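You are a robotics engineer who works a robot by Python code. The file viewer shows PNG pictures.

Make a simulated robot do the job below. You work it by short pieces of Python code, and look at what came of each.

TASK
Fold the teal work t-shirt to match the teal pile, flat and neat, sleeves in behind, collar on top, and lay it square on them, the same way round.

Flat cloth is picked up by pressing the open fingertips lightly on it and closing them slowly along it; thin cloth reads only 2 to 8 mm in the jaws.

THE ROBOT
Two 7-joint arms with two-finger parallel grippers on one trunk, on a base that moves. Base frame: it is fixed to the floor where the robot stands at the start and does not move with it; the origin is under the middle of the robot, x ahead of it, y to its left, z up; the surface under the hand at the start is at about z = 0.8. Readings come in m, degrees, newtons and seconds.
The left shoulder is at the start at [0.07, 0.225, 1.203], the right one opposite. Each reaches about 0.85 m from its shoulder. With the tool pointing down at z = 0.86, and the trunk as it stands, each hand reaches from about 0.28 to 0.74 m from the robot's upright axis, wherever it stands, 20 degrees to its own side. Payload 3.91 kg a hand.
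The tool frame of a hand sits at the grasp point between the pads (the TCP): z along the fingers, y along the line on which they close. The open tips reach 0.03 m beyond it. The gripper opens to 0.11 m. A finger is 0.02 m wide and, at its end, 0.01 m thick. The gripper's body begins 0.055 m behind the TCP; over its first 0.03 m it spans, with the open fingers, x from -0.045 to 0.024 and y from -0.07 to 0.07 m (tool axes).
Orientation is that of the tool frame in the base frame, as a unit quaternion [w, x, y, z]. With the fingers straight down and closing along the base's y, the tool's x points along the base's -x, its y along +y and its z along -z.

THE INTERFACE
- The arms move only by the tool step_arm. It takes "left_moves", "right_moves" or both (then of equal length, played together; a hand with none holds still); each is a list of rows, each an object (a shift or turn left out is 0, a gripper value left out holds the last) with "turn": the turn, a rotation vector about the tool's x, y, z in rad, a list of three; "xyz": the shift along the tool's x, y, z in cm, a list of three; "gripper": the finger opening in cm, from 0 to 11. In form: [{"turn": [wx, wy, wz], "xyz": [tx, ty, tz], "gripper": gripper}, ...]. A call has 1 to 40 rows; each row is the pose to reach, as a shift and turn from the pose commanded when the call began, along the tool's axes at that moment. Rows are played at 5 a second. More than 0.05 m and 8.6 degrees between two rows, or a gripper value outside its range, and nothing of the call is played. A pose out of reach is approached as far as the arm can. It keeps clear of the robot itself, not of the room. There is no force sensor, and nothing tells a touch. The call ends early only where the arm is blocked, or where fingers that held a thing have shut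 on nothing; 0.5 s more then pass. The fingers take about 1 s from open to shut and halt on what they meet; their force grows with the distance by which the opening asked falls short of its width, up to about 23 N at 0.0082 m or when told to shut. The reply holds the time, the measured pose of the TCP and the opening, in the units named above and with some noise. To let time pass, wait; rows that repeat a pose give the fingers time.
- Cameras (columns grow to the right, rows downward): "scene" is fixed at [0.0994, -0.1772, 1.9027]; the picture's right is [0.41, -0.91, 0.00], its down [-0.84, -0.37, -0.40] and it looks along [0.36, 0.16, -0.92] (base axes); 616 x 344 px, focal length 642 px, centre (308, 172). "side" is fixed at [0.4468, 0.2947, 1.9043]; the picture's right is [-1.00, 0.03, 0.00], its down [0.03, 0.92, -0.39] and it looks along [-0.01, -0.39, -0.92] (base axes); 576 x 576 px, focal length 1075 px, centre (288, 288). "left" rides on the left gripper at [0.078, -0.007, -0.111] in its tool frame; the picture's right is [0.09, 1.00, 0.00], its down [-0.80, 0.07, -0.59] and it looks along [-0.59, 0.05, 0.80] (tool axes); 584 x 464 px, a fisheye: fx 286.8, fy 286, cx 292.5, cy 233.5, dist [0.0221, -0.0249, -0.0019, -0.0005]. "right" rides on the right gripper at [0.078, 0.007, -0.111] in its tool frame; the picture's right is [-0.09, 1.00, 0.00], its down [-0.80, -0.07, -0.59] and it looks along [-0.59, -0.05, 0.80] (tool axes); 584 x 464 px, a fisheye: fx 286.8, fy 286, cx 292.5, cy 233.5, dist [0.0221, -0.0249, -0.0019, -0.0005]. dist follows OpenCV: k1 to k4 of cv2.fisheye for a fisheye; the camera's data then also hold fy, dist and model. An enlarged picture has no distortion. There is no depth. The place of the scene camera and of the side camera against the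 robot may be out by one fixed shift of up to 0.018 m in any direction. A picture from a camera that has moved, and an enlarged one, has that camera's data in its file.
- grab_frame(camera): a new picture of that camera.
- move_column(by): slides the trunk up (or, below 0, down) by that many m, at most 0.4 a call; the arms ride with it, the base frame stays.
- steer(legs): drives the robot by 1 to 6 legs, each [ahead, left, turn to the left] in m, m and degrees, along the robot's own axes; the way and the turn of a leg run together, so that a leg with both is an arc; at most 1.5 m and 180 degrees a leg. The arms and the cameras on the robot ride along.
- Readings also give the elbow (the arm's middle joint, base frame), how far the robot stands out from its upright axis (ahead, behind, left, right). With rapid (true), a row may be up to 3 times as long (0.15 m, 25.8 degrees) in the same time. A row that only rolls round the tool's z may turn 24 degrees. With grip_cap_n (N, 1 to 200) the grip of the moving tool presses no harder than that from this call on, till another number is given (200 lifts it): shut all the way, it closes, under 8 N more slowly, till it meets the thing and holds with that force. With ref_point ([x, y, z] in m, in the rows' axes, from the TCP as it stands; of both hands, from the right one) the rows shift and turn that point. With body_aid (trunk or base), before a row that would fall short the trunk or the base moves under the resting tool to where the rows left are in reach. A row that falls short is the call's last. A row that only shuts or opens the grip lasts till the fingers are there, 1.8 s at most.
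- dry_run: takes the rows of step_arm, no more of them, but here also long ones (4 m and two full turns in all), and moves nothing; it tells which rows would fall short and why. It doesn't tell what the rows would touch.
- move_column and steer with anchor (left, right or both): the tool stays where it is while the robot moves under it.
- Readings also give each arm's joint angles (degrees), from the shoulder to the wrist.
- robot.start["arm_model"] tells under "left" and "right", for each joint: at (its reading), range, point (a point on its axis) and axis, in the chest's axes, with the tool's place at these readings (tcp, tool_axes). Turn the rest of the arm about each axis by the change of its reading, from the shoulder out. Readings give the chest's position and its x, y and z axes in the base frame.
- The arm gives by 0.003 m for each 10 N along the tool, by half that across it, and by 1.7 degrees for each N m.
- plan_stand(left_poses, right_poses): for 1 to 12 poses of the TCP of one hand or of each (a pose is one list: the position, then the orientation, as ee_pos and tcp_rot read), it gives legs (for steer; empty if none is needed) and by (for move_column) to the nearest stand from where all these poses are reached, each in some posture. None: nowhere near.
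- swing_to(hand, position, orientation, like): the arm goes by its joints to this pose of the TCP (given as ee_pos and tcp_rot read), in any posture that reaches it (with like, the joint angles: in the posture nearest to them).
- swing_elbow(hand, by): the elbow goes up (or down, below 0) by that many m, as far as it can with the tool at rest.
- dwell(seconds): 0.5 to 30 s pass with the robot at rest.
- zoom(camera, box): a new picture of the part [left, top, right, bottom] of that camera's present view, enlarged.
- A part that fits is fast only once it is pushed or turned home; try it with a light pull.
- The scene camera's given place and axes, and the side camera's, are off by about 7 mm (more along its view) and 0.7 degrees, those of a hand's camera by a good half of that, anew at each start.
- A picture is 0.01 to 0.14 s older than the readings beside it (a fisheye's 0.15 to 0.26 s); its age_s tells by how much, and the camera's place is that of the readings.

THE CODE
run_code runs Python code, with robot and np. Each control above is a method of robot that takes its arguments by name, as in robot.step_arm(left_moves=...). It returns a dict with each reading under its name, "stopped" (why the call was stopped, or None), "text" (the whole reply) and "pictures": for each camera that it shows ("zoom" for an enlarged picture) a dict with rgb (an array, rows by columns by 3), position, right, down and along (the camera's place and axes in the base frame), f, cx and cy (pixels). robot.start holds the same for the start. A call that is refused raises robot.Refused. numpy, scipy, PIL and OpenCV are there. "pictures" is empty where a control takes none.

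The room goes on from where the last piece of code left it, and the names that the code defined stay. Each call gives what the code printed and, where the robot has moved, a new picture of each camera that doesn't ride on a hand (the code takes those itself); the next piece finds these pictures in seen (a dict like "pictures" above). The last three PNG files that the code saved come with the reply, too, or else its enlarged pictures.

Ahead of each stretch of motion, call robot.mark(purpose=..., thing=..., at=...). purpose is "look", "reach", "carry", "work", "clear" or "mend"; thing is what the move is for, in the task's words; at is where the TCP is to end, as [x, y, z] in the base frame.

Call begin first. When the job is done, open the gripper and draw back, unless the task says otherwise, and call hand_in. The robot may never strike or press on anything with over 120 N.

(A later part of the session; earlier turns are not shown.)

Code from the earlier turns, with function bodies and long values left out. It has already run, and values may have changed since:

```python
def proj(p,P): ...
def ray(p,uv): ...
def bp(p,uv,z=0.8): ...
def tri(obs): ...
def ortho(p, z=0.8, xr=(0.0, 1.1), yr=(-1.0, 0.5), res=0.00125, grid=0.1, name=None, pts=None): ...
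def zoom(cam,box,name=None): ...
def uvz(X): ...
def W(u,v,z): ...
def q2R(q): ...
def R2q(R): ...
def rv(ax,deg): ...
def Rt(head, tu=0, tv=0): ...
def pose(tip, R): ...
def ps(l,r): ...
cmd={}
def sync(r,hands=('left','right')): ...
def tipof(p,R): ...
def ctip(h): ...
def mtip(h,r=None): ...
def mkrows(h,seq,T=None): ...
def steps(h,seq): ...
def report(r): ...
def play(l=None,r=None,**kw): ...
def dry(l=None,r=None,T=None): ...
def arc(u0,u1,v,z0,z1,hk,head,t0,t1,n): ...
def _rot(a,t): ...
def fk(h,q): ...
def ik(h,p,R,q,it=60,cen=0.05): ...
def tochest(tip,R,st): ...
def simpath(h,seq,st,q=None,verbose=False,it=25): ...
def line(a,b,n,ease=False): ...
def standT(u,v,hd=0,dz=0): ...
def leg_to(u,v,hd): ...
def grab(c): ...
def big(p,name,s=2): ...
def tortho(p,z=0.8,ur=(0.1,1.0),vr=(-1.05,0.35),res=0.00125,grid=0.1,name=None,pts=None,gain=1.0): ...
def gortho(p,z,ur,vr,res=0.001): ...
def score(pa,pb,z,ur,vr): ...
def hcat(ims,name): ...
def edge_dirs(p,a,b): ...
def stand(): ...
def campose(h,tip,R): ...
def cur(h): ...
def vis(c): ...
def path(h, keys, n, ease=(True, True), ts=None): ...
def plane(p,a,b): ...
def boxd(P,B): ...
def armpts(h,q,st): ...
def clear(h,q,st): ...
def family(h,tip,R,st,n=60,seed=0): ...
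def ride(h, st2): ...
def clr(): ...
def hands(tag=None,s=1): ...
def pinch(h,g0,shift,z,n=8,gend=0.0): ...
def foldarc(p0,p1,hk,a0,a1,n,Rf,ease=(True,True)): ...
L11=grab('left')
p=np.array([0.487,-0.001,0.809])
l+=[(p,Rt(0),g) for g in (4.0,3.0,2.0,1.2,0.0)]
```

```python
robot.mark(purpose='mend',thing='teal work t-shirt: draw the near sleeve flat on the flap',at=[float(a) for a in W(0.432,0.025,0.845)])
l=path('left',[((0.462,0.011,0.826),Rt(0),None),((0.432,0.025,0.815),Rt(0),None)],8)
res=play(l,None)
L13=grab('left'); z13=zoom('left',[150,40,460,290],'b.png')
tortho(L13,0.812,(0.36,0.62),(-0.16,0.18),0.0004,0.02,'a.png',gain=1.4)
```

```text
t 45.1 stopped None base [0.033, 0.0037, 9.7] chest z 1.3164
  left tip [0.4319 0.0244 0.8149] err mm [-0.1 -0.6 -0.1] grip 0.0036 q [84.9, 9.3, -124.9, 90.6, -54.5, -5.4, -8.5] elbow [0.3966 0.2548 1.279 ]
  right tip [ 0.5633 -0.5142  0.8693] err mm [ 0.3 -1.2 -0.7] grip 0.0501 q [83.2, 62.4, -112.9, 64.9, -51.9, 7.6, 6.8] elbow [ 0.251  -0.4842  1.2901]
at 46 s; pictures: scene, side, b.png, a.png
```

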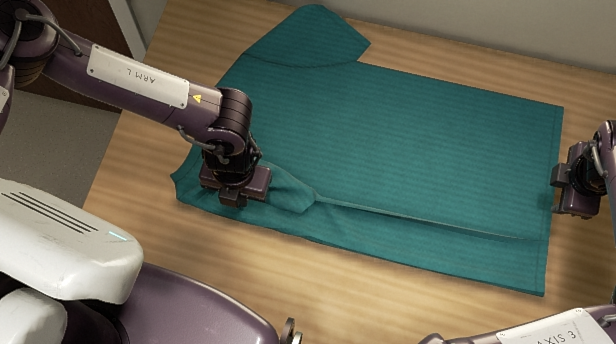

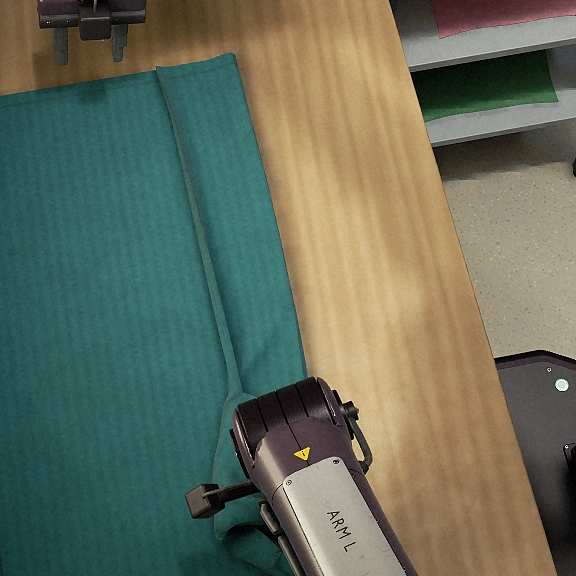

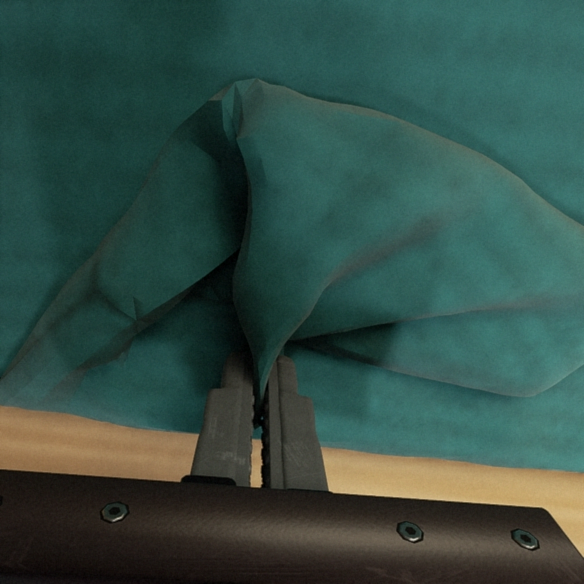

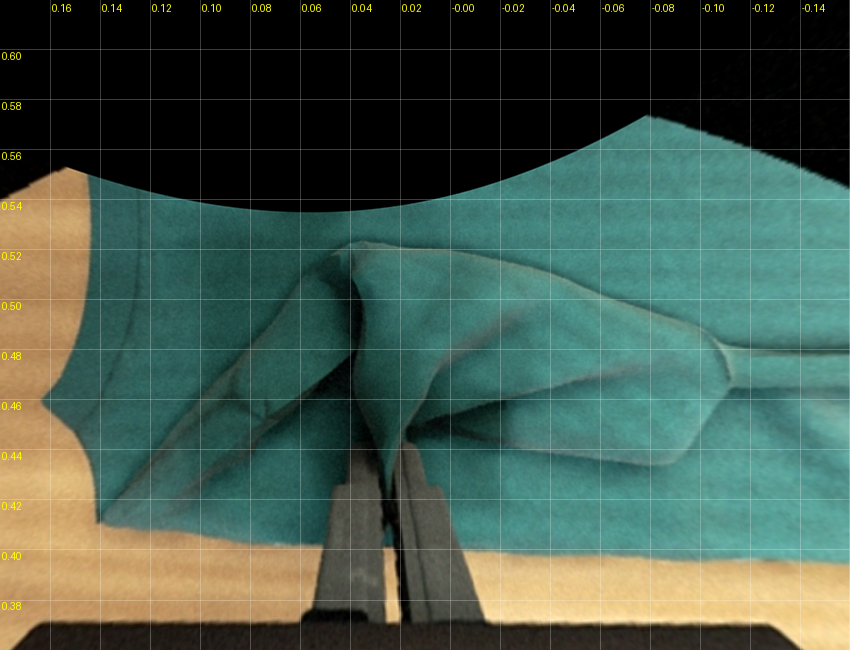

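```python
robot.mark(purpose='work',thing='teal work t-shirt: lay the near sleeve flat across the back',at=[float(a) for a in W(0.63,0.008,0.84)])
keep=[cmd['left'][0].copy(),cmd['left'][1].copy(),cmd['left'][2]]
r=robot.steer(legs=[leg_to(0.195,0.0,0)],anchor='left'); sync(r); report(r); clr(); print(r['stopped'])
l=path('left',[((0.475,0.018,0.868),Rt(0,-8),None),((0.52,0.012,0.905),Rt(0,-17),None),((0.565,0.008,0.872),Rt(0,-26),None),((0.612,0.006,0.825),Rt(0,-33),None)],16)
print(steps('left',l),dry(l,None))
```

```text
t 50.8 stopped None base [0.1893, 0.0321, 9.6] chest z 1.3131
  left tip [0.4306 0.0234 0.8153] err mm [0. 0. 0.] grip 0.0036 q [80.5, 6.6, -126.8, 114.0, -58.1, -23.3, 14.1] elbow [0.5547 0.242  1.252 ]
  right tip [ 0.7234 -0.5133  0.8695] err mm [0. 0. 0.] grip 0.0501 q [83.7, 62.6, -112.8, 65.3, -52.4, 7.5, 6.8] elbow [ 0.4103 -0.4841  1.289 ]
  shelf clearance right 0.095 stand [ 0.192 -0.    -0.1    1.313]
None
(np.float64(0.021075634412870456), np.float64(2.853665051378249)) every row is in reach
at 51 s; pictures: scene, side
```

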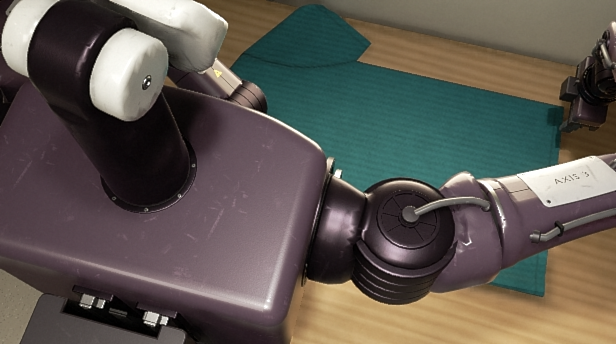

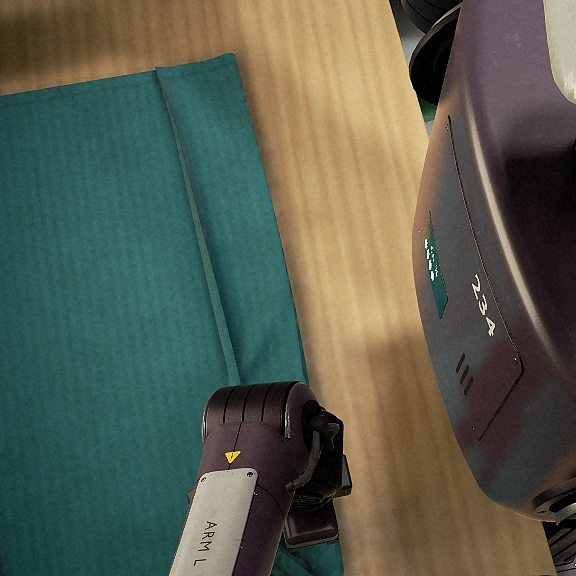

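```python
l=path('left',[((0.475,0.018,0.868),Rt(0,-8),None),((0.52,0.012,0.905),Rt(0,-18),None),((0.563,0.008,0.872),Rt(0,-28),None),((0.606,0.006,0.828),Rt(0,-36),None)],16)
print(steps('left',l),dry(l,None))
res=play(l,None)
L14=grab('left'); big(L14,'b.png')
D_=grab('side'); tortho(D_,0.808,(0.3,0.78),(-0.58,0.16),0.0008,0.05,'a.png',gain=1.3)
```

```text
(np.float64(0.020982339611219345), np.float64(3.178502567876968)) every row is in reach
t 54.5 stopped None base [0.1892, 0.032, 9.6] chest z 1.3139
  left tip [0.6063 0.0044 0.8284] err mm [ 0.3 -1.6  0.4] grip 0.0036 q [77.8, -16.6, -144.7, 37.1, -65.9, 61.7, -33.4] elbow [0.535  0.1267 1.238 ]
  right tip [ 0.7237 -0.5132  0.8694] err mm [ 0.3  0.1 -0.1] grip 0.0501 q [83.6, 62.6, -112.8, 65.4, -52.3, 7.4, 6.8] elbow [ 0.4103 -0.4841  1.289 ]
at 55 s; pictures: scene, side, b.png, a.png
```

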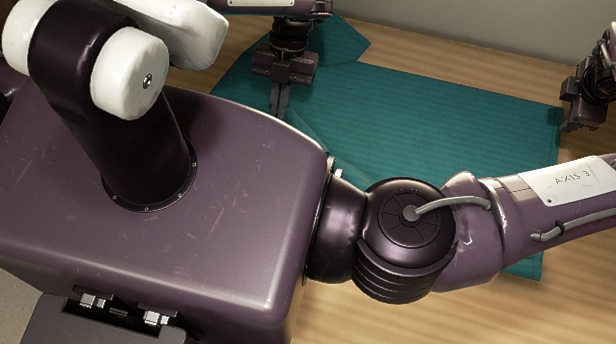

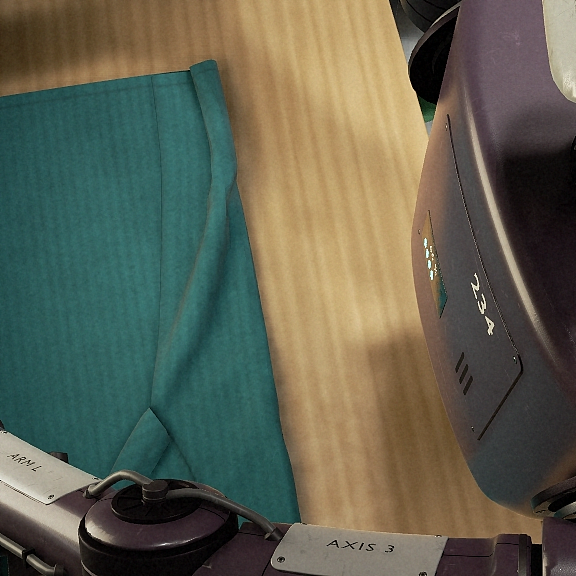

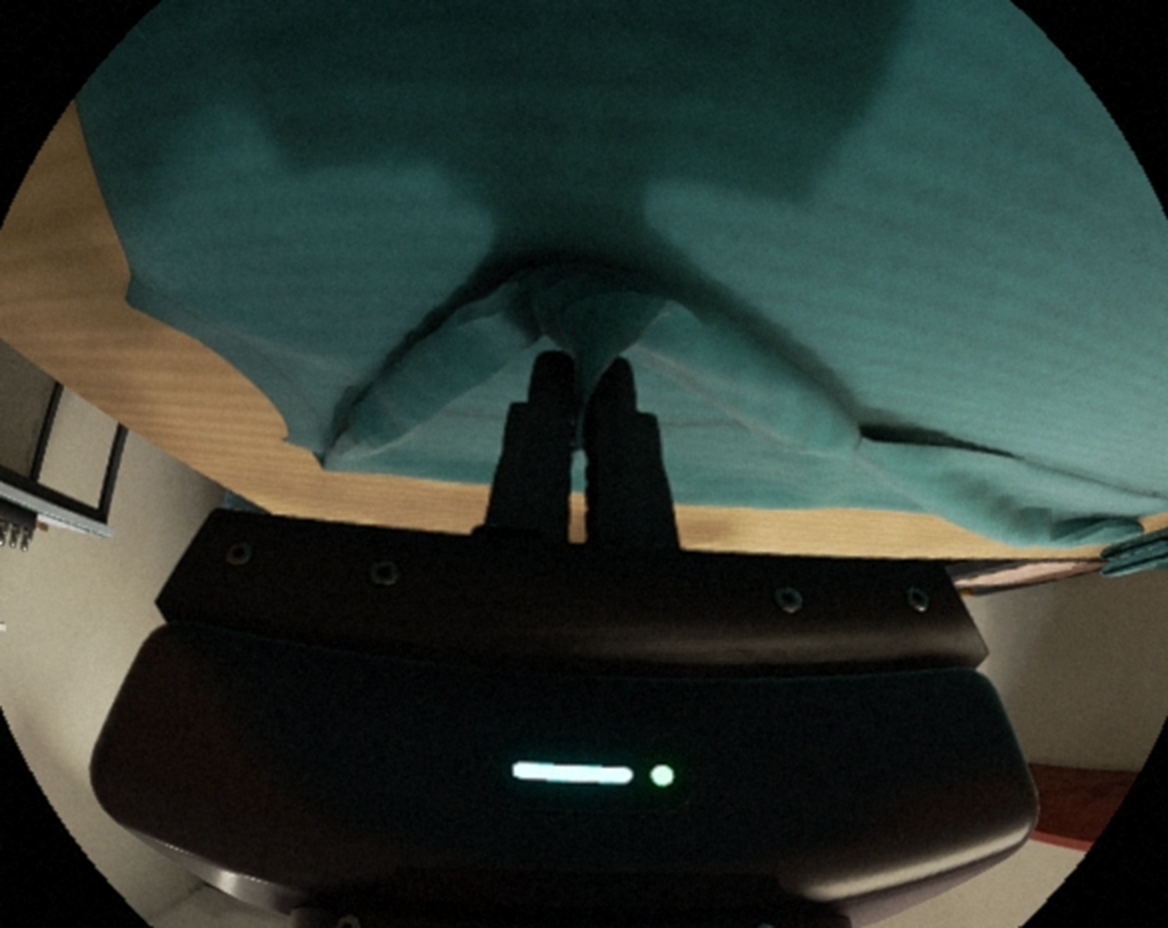

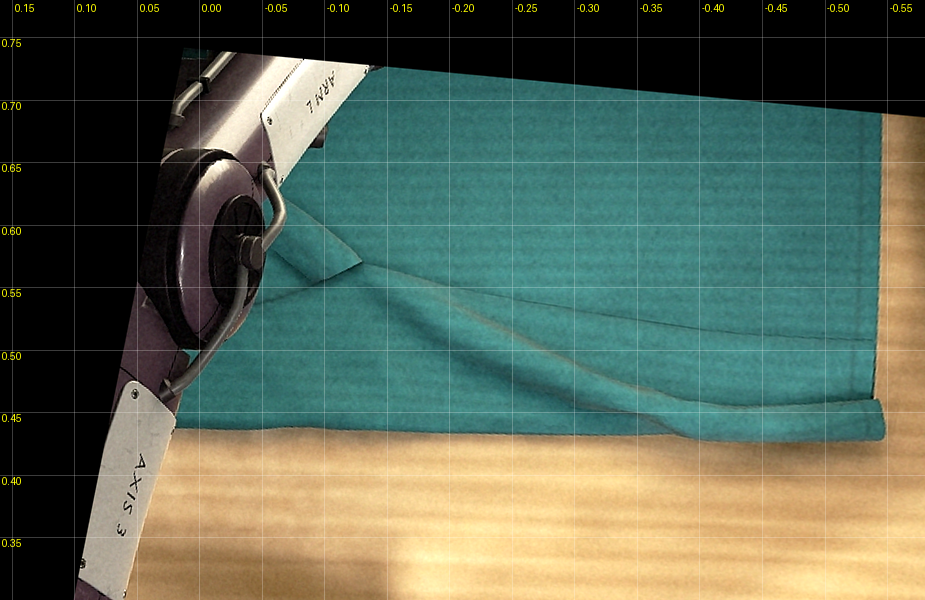

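```python
za_=zoom('side',[130,30,290,190],'a.png')
zb_=zoom('right',[380,60,584,300],'b.png')
zc_=zoom('left',[140,100,460,300],'c.png')
```

```text
at 55 s; pictures: a.png, b.png, c.png
```

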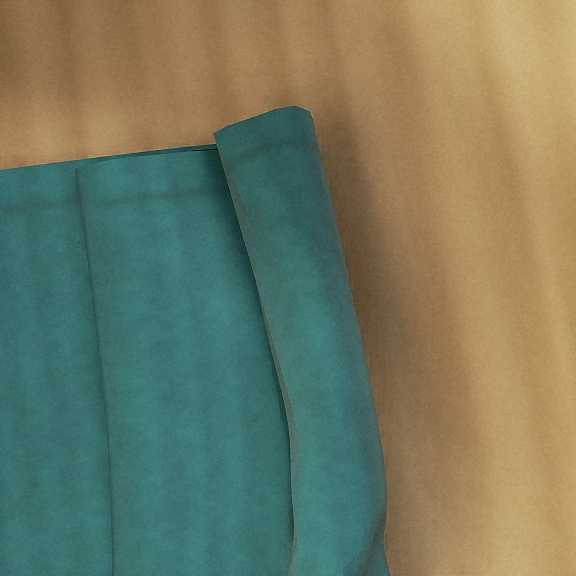

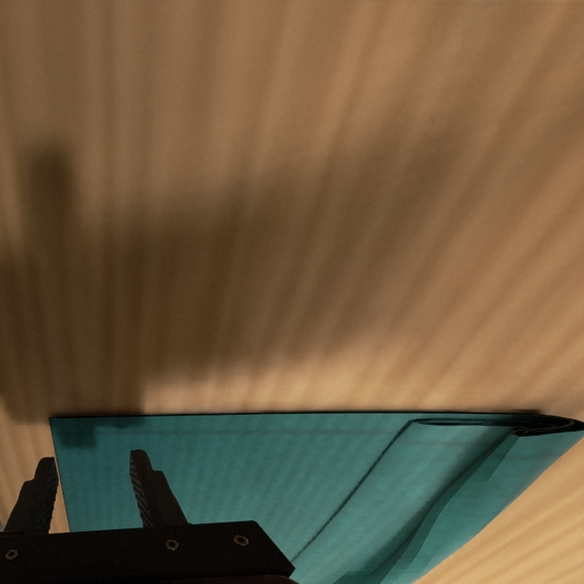

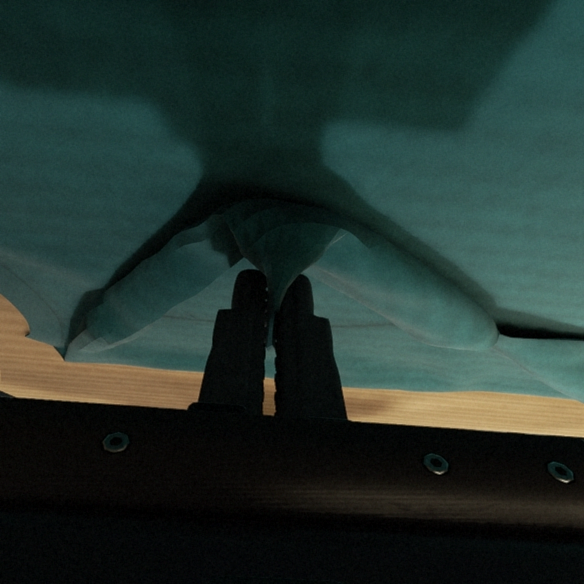

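```python
robot.mark(purpose='mend',thing='teal work t-shirt: reach the hem corner of the near flap',at=[float(a) for a in W(0.495,-0.505,0.835)])
r=path('right',[((0.58,-0.508,0.86),Rt(270,3),4.5),((0.496,-0.505,0.83),Rt(270),4.0)],11)
print(steps('right',r),dry(None,r))
res=play(None,r); clr()
R15=grab('right'); z15=zoom('right',[190,90,420,290],'b.png')
tortho(R15,0.806,(0.38,0.62),(-0.58,-0.38),0.0003,0.01,'a.png',gain=1.4)
```

```text
(np.float64(0.025530495145587268), np.float64(1.2476430672545995)) every row is in reach
t 57.3 stopped None base [0.1892, 0.032, 9.6] chest z 1.3139
  left tip [0.6059 0.0048 0.8284] err mm [-0.1 -1.2  0.4] grip 0.0036 q [77.7, -16.7, -145.0, 36.9, -65.7, 62.0, -33.4] elbow [0.535  0.1267 1.238 ]
  right tip [ 0.496  -0.5048  0.83  ] err mm [0.  0.2 0. ] grip 0.0411 q [76.0, 91.2, -114.1, 98.8, -51.9, -5.3, 5.6] elbow [ 0.2673 -0.5255  1.303 ]
  shelf clearance right 0.050 stand [ 0.192 -0.    -0.1    1.314]
at 57 s; pictures: scene, side, b.png, a.png
```

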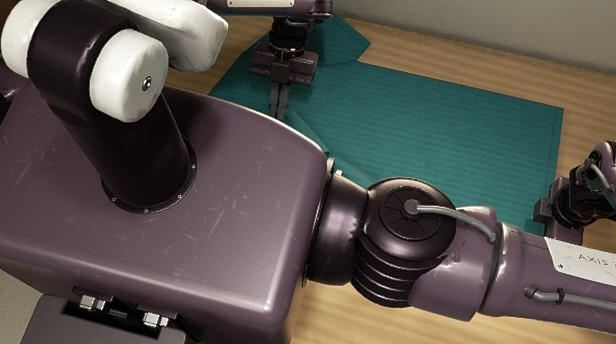

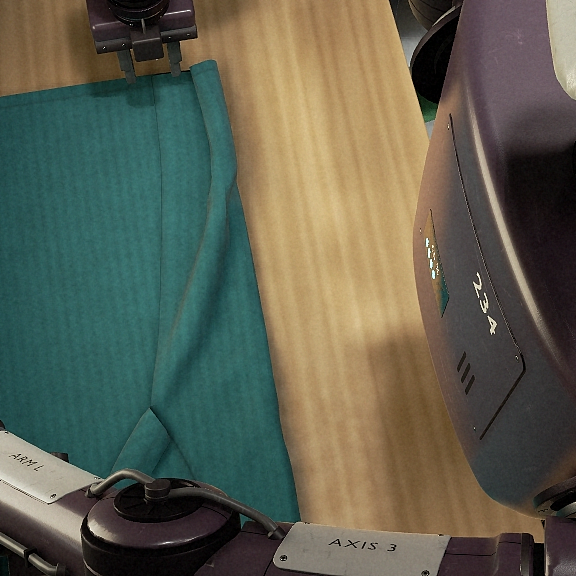

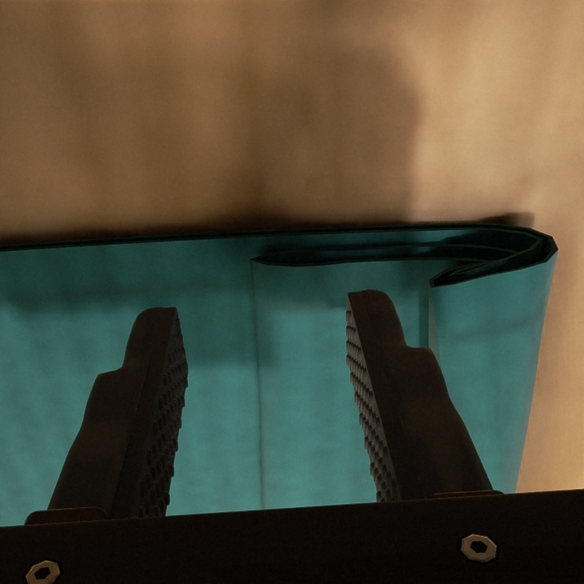

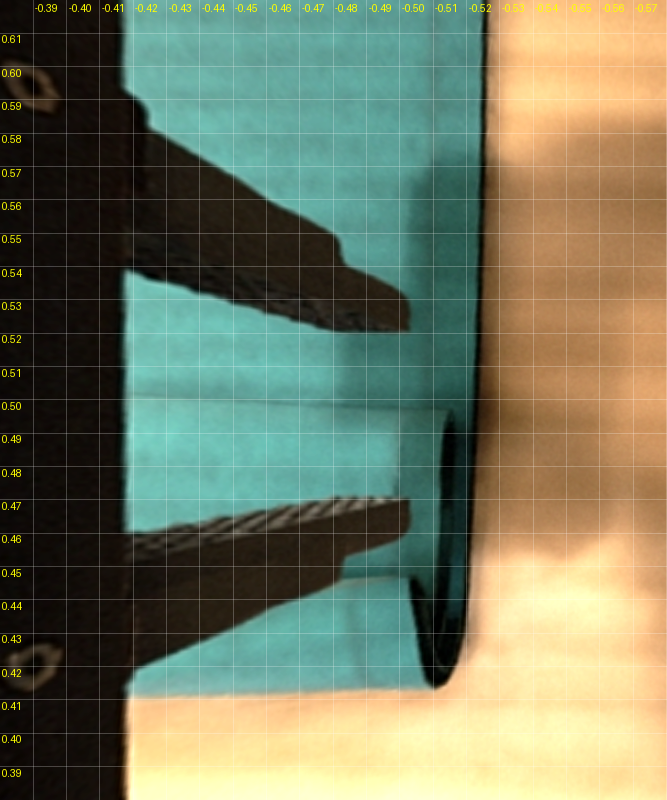

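```python
r=path('right',[((0.486,-0.503,0.812),Rt(270),4.0),((0.486,-0.503,0.8050),Rt(270),4.0)],5,ts=[0,0.6,1])
r=[(a,b,None) for a,b,c in r]
p=np.array([0.486,-0.503,0.8050])
for g in (3.3,2.6,1.9,1.2,0.0):
    f=min(1,(4.0-max(g,0.5))/3.5); r.append((p+[-0.017*f,0,0],Rt(270),g))
res=play(None,r); clr()
z16=zoom('right',[190,90,420,290],'b.png')
```

```text
t 59.6 stopped None base [0.1892, 0.032, 9.6] chest z 1.3139
  left tip [0.6055 0.0049 0.8283] err mm [-0.5 -1.1  0.3] grip 0.0036 q [77.7, -16.6, -144.9, 37.1, -65.8, 61.8, -33.4] elbow [0.535  0.1267 1.238 ]
  right tip [ 0.4686 -0.5025  0.8057] err mm [-0.4  0.5  0.7] grip 0.0045 q [71.7, 91.9, -116.5, 99.3, -45.4, -6.0, 4.7] elbow [ 0.2632 -0.5259  1.303 ]
  shelf clearance right 0.049 stand [ 0.192 -0.    -0.1    1.314]
at 60 s; pictures: scene, side, b.png
```

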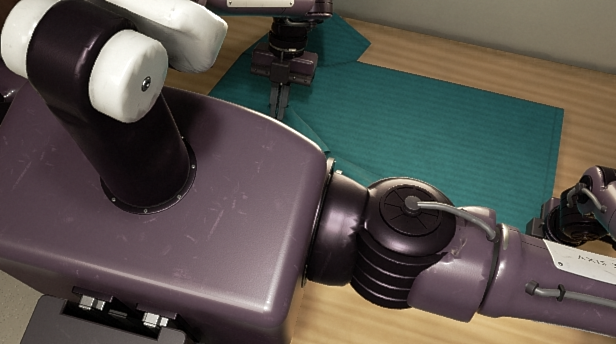

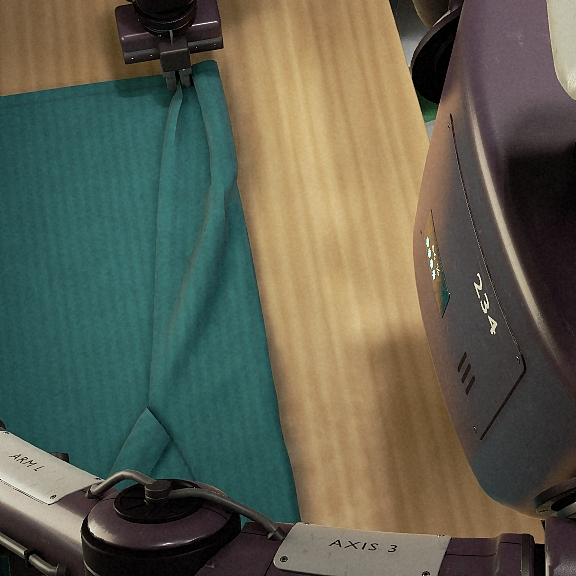

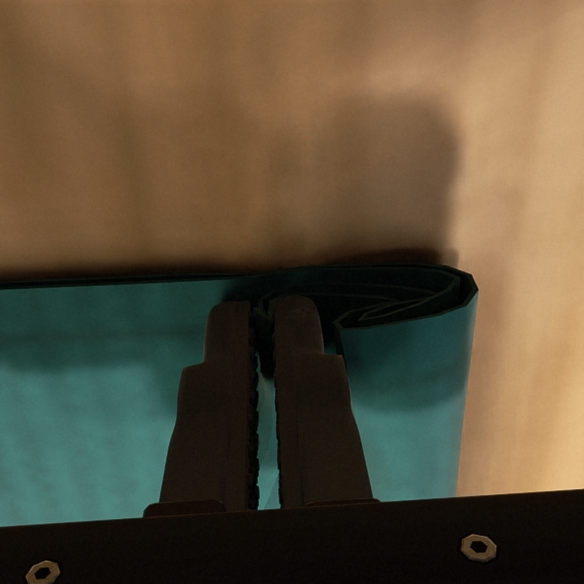

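```python
robot.mark(purpose='mend',thing='teal work t-shirt: raise the near flap to undo the rolled edge',at=[float(a) for a in W(0.37,-0.005,1.01)])
l=path('left',[((0.53,0.002,0.895),Rt(0,-33),None),((0.455,-0.002,0.968),Rt(0,-30),None),((0.395,-0.005,1.0),Rt(0,-28),None),((0.352,-0.005,0.98),Rt(0,-28),None)],20,ts=[0,0.3,0.62,0.84,1])
r=path('right',[((0.458,-0.507,0.838),Rt(270),None),((0.437,-0.511,0.872),Rt(270),None),((0.405,-0.514,0.885),Rt(270),None),((0.376,-0.514,0.864),Rt(270),None)],20,ts=[0,0.3,0.62,0.84,1])
print(steps('left',l),steps('right',r)); d=dry(l,r); print(d)
if d.startswith('every'):
    res=play(l,r); clr()
    L17,R17=hands(s=1.3)
    D_=grab('side'); tortho(D_,0.803,(0.3,0.78),(-0.58,0.16),0.0008,0.05,'a.png',gain=1.3)
```

```text
(np.float64(0.019090615196112767), np.float64(0.5524861878453114)) (np.float64(0.012618283647773504), np.float64(1.3127039450885785e-14))
every row is in reach
t 64.2 stopped None base [0.1892, 0.032, 9.6] chest z 1.313
  left tip [ 0.352  -0.0049  0.98  ] err mm [-0.   0.1 -0. ] grip 0.0036 q [90.6, 12.6, -104.8, 124.6, -67.0, 18.4, 22.5] elbow [0.5584 0.2698 1.311 ]
  right tip [ 0.3759 -0.5138  0.8637] err mm [-0.1  0.2 -0.3] grip 0.003 q [79.2, 116.3, -116.6, 113.4, -54.5, -9.0, -7.1] elbow [ 0.1414 -0.502   1.326 ]
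  shelf clearance right 0.063 stand [ 0.192 -0.    -0.1    1.313]
at 65 s; pictures: scene, side, h.png, a.png
```

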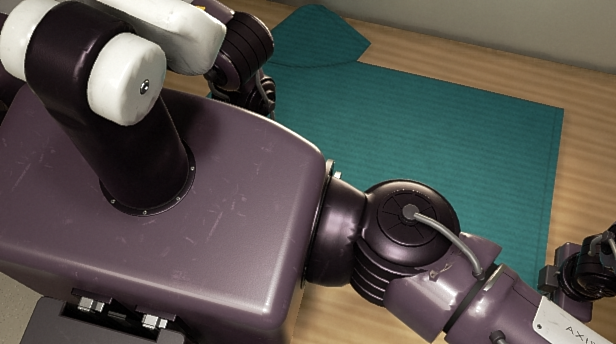

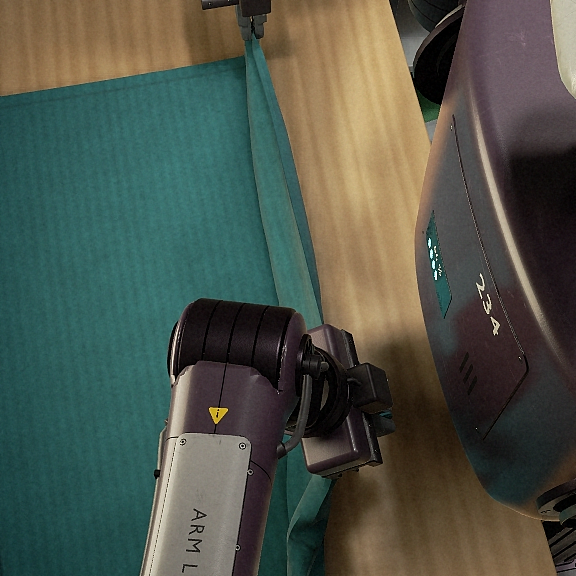

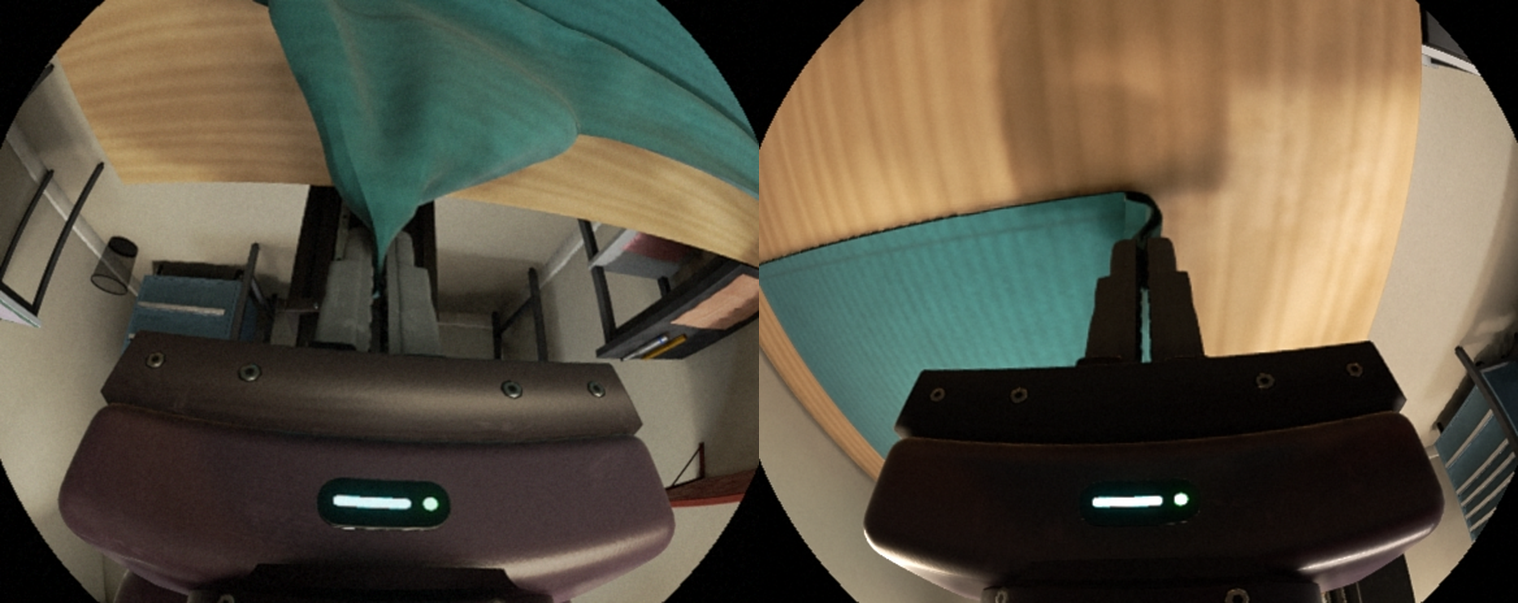

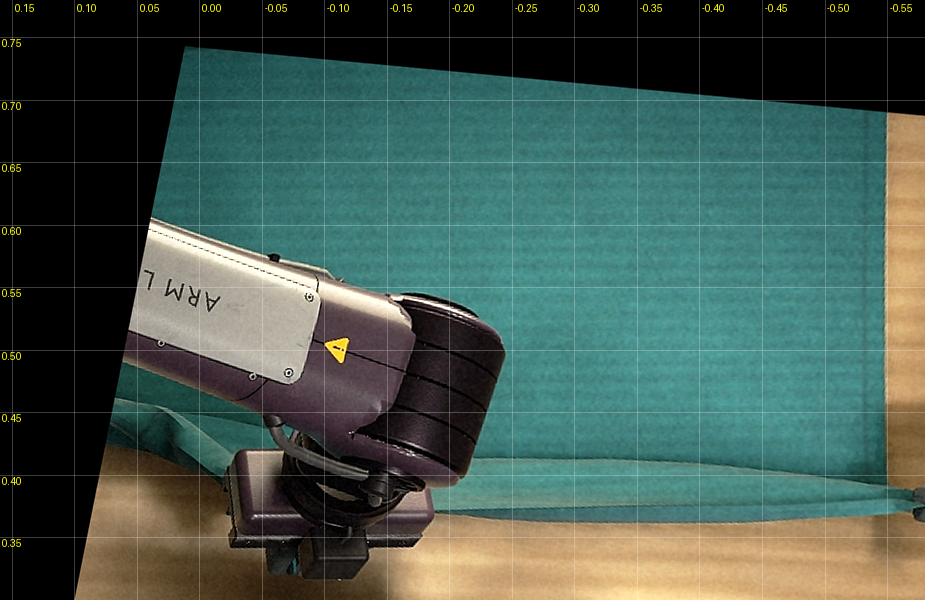

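```python
za_=zoom('side',[200,400,376,576],'a.png')
zb_=zoom('left',[150,0,584,200],'b.png')
zc_=zoom('side',[170,20,400,330],'c.png')
```

```text
at 65 s; pictures: a.png, b.png, c.png
```

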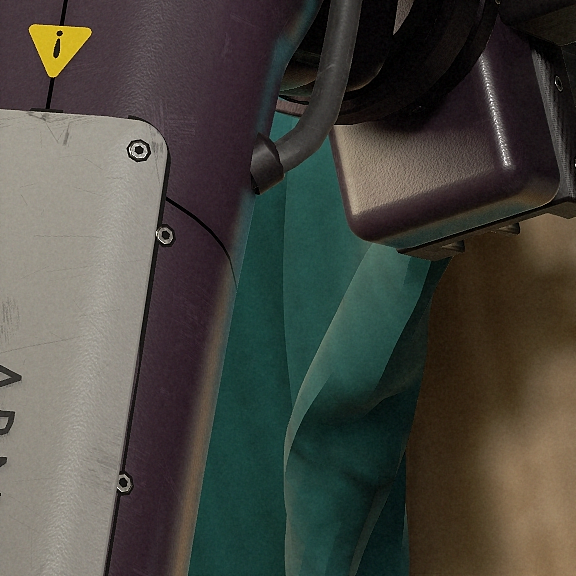

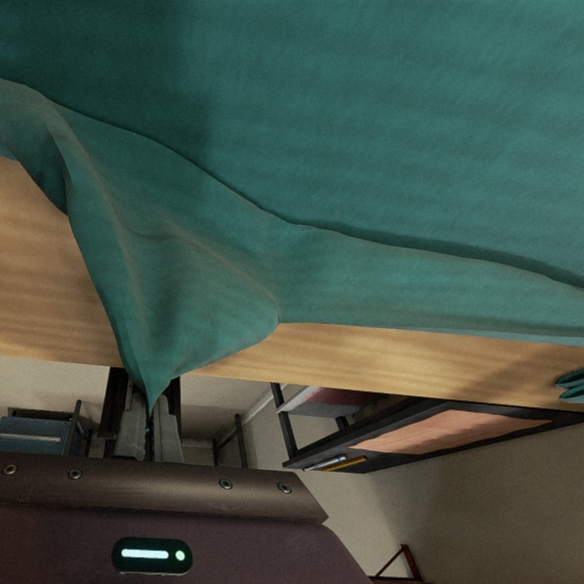

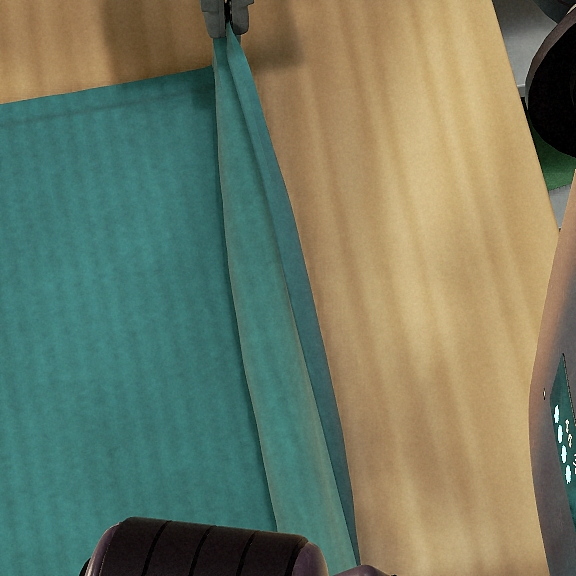

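```python
l=path('left',[((0.345,0.006,1.025),Rt(0,-30),None)],6)
r=path('right',[((0.372,-0.515,0.868),Rt(270),None)],6)
d=dry(l,r); print(d)
if d.startswith('every'):
    res=play(l,r); clr()
    L18,R18=hands(s=1.3)
    zb_=zoom('left',[150,0,584,200],'b.png')
    D_=grab('side'); tortho(D_,0.803,(0.3,0.78),(-0.58,0.16),0.0008,0.05,'a.png',gain=1.3)
```

```text
every row is in reach
t 66.6 stopped None base [0.1892, 0.032, 9.6] chest z 1.313
  left tip [0.3451 0.006  1.0248] err mm [ 0.1 -0.  -0.2] grip 0.0036 q [93.9, 16.5, -98.5, 129.7, -69.3, 25.3, 25.8] elbow [0.5538 0.2898 1.33  ]
  right tip [ 0.3719 -0.5142  0.8678] err mm [-0.1  0.8 -0.2] grip 0.003 q [78.9, 117.4, -115.8, 114.1, -55.0, -8.8, -7.6] elbow [ 0.1368 -0.4992  1.328 ]
  shelf clearance right 0.065 stand [ 0.192 -0.    -0.1    1.313]
at 67 s; pictures: scene, side, h.png, b.png, a.png
```

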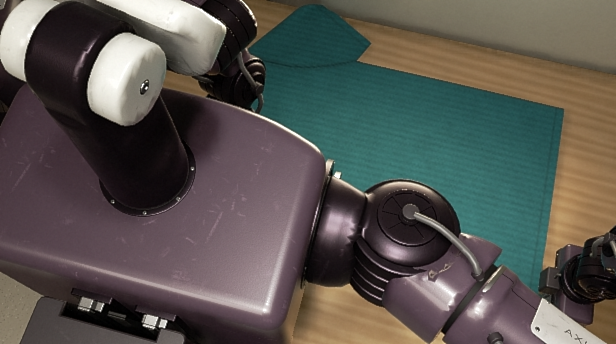

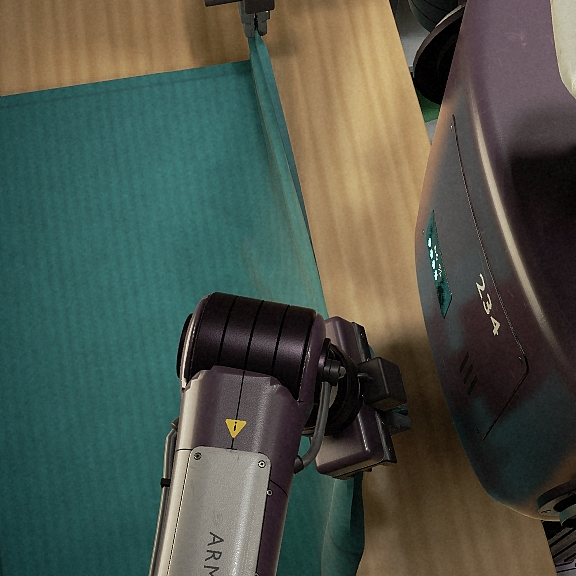

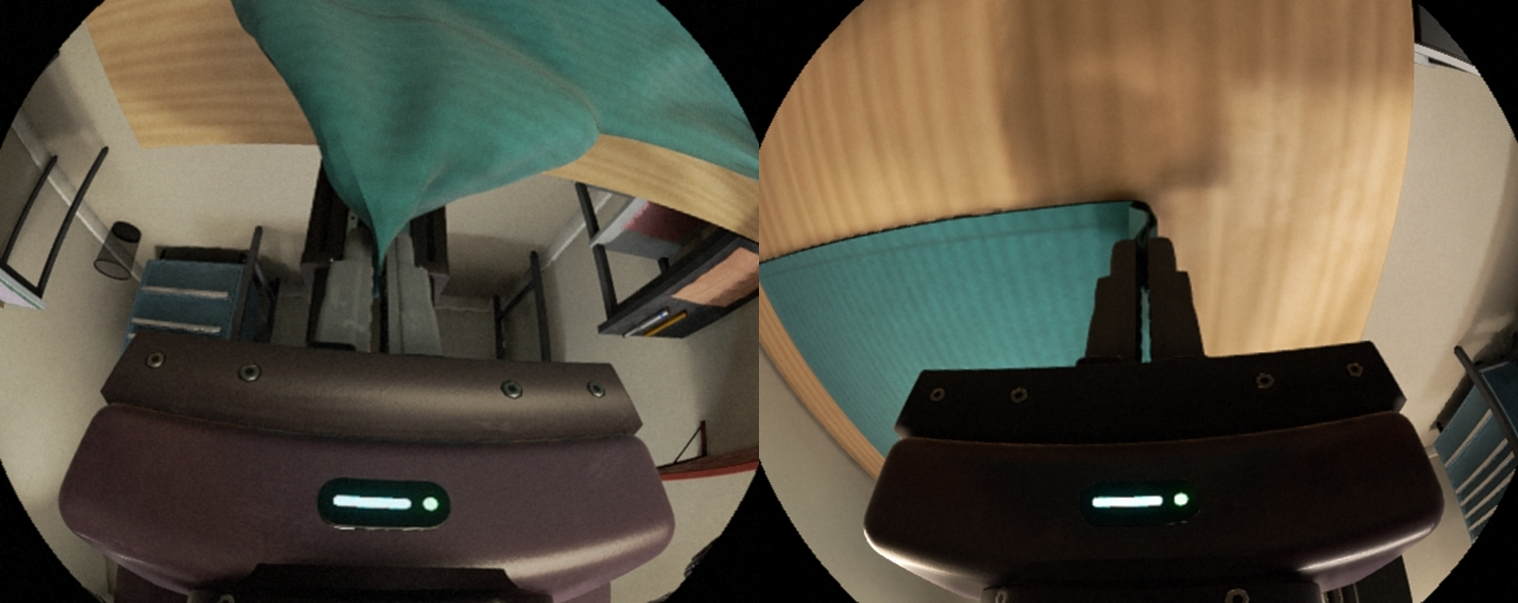

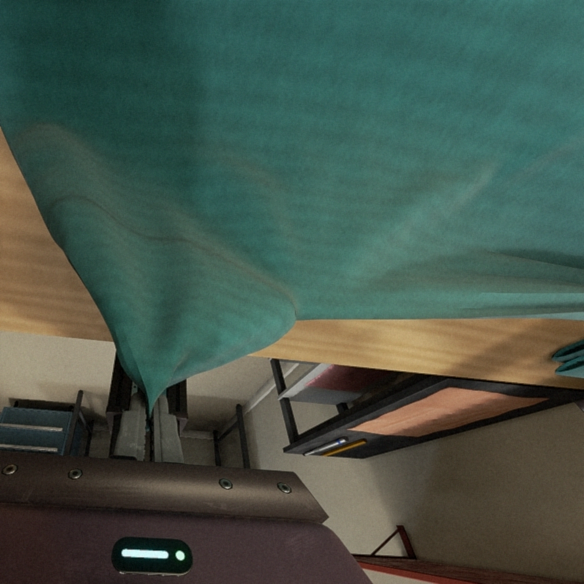

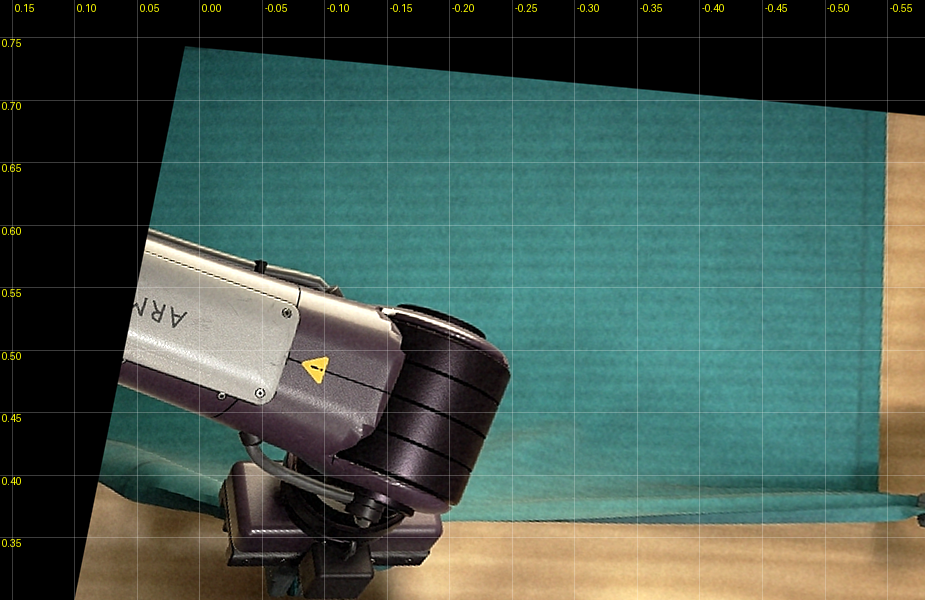

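```python
robot.mark(purpose='work',thing='teal work t-shirt: lay the near flap down on the back',at=[float(a) for a in W(0.51,0.0,0.90)])
l=path('left',[((0.392,0.003,0.98),Rt(0,-29),None),((0.445,0.0,0.926),Rt(0,-26),None),((0.495,-0.002,0.874),Rt(0,-20),None)],15,ts=[0,0.31,0.66,1])
r=path('right',[((0.408,-0.515,0.868),Rt(270),None),((0.44,-0.515,0.836),Rt(270),None),((0.464,-0.515,0.812),Rt(270),None)],15,ts=[0,0.31,0.66,1])
d=dry(l,r); print(d,steps('left',l))
if d.startswith('every'):
    res=play(l,r); clr()
    L19,R19=hands(s=1.3)
    D_=grab('side'); tortho(D_,0.806,(0.3,0.78),(-0.58,0.16),0.0008,0.05,'a.png',gain=1.3)
    tortho(L19,0.808,(0.3,0.7),(-0.3,0.25),0.0006,0.05,'b.png',gain=1.3)
```

```text
every row is in reach (np.float64(0.016291333040134994), np.float64(1.3471037269869832))
t 70.2 stopped None base [0.1892, 0.032, 9.6] chest z 1.3127
  left tip [ 0.4953 -0.0021  0.8736] err mm [ 0.3 -0.1 -0.4] grip 0.0036 q [87.4, 8.5, -117.8, 97.0, -63.1, 14.2, -2.4] elbow [0.5592 0.2504 1.29  ]
  right tip [ 0.4637 -0.5146  0.8116] err mm [-0.3  0.4 -0.4] grip 0.003 q [77.0, 93.9, -120.2, 98.7, -47.0, -5.0, 2.5] elbow [ 0.253  -0.5261  1.304 ]
  shelf clearance right 0.046 stand [ 0.192 -0.    -0.1    1.313]
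at 70 s; pictures: scene, side, h.png, a.png, b.png
```

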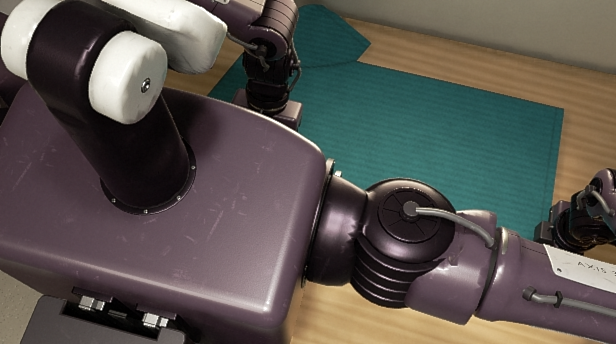

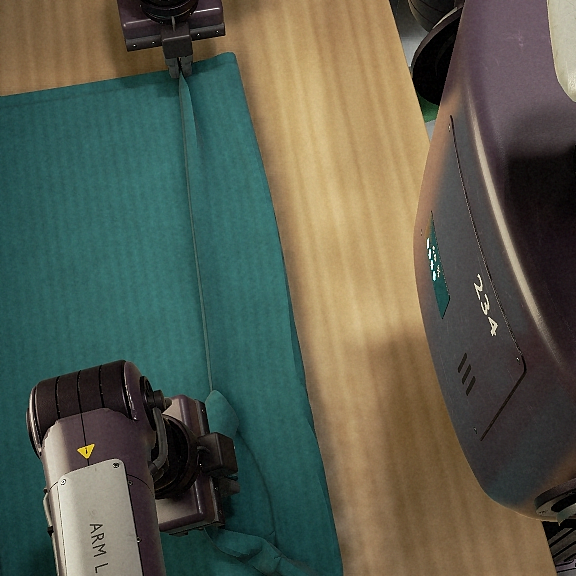

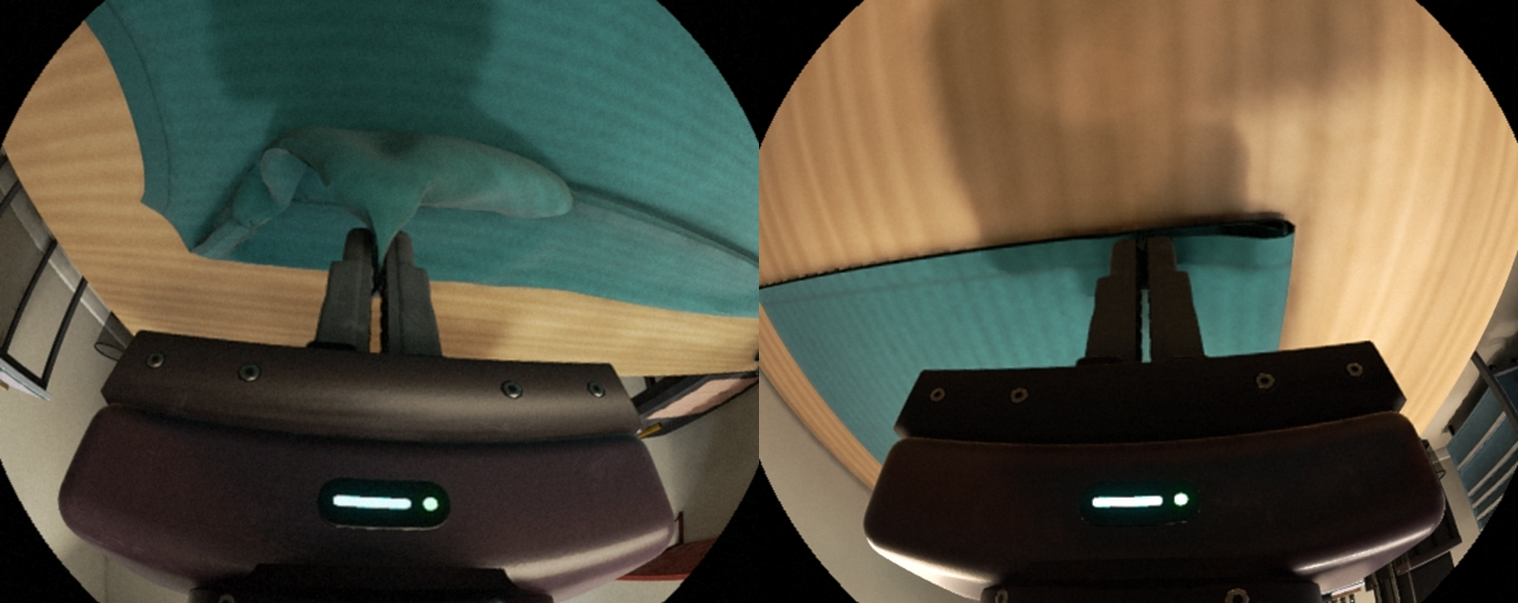

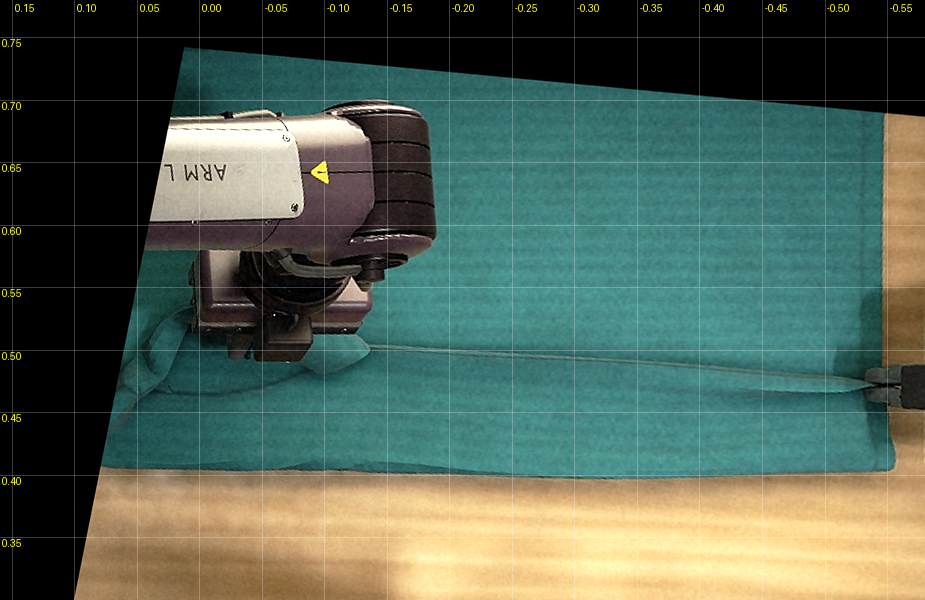

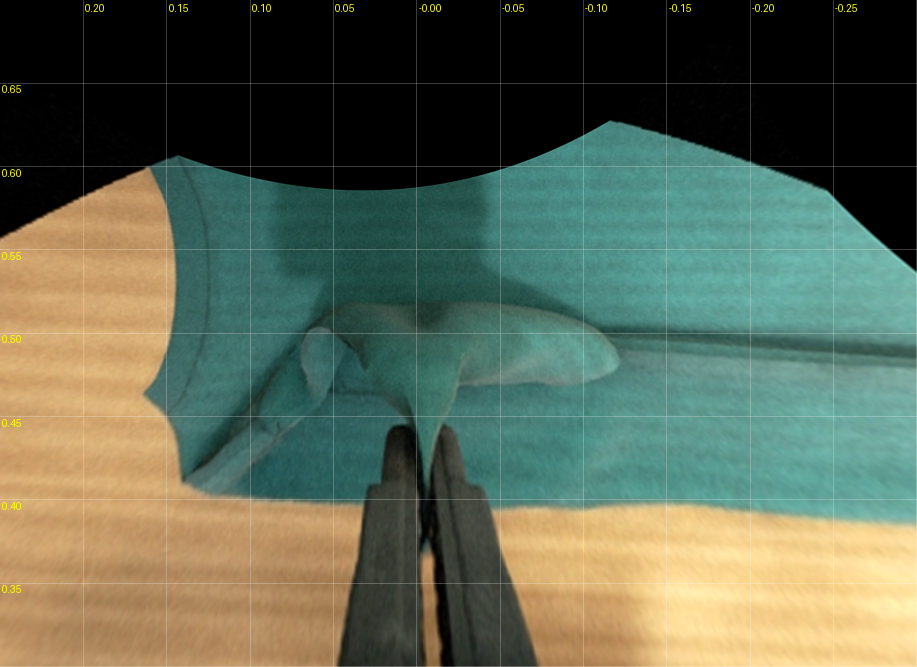

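```python
robot.mark(purpose='work',thing='teal work t-shirt: lay the near sleeve back flat on its flap and let go',at=[float(a) for a in W(0.445,0.006,0.845)])
l=path('left',[((0.472,0.002,0.843),Rt(0,-4),None),((0.449,0.006,0.816),Rt(0,12),None)],8)
pe=np.array([0.449,0.006,0.816])
l+=[(pe+[0,0,-0.002],Rt(0,12),1.5),(pe+[-0.001,0,-0.003],Rt(0,12),3.0),(pe+[-0.002,0,-0.003],Rt(0,12),4.5),(pe+[-0.003,0,-0.003],Rt(0,12),6.0),(pe+[-0.004,0,0.0],Rt(0,12),6.0),(pe+[-0.004,0,0.012],Rt(0,11),6.0),(pe+[0.0,0,0.03],Rt(0,8),6.0),(pe+[0.012,0,0.05],Rt(0,4),6.0),(pe+[0.03,0,0.065],Rt(0,0),6.0),(pe+[0.04,0,0.07],Rt(0,-2),6.0)]
pr=ctip('right')
r=[(pr+[0.0004*i,0,-0.0004*i],Rt(270),None) for i in range(1,9)]; pr=r[-1][0]
r+=[(pr+[0.005,0,0],Rt(270),1.5),(pr+[0.012,0,0],Rt(270),2.8),(pr+[0.019,0,0],Rt(270),4.0),(pr+[0.027,0,0.001],Rt(270),5.0),(pr+[0.037,0,0.003],Rt(270),5.0),(pr+[0.052,0,0.01],Rt(270),5.0),(pr+[0.072,0,0.024],Rt(270),5.0),(pr+[0.097,0,0.04],Rt(270),5.0),(pr+[0.12,0,0.052],Rt(270),5.0),(pr+[0.13,0,0.056],Rt(270),5.0)]
d=dry(l,r); print(d,steps('left',l),steps('right',r))
if d.startswith('every'):
    res=play(l,r); clr()
    L20,R20=hands(s=1.3)
    D_=grab('side'); tortho(D_,0.806,(0.3,0.78),(-0.58,0.16),0.0008,0.05,'a.png',gain=1.3)
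    z20=zoom('left',[130,60,460,290],'b.png')
```

```text
every row is in reach (np.float64(0.025118002626445615), np.float64(5.189189189189189)) (np.float64(0.02968164415931173), np.float64(1.3127039450885785e-14))
t 74.9 stopped None base [0.1892, 0.032, 9.6] chest z 1.3133
  left tip [0.489  0.0056 0.8858] err mm [ 0.  -0.4 -0.2] grip 0.0603 q [90.0, 10.0, -117.3, 113.5, -64.2, -8.9, 11.3] elbow [0.5595 0.2584 1.304 ]
  right tip [ 0.5964 -0.5153  0.8645] err mm [-0.8 -0.3 -0.3] grip 0.0501 q [87.7, 77.1, -117.2, 83.5, -60.4, 2.7, 7.1] elbow [ 0.3423 -0.514   1.301 ]
  shelf clearance right 0.058 stand [ 0.192 -0.    -0.1    1.313]
at 75 s; pictures: scene, side, h.png, a.png, b.png
```

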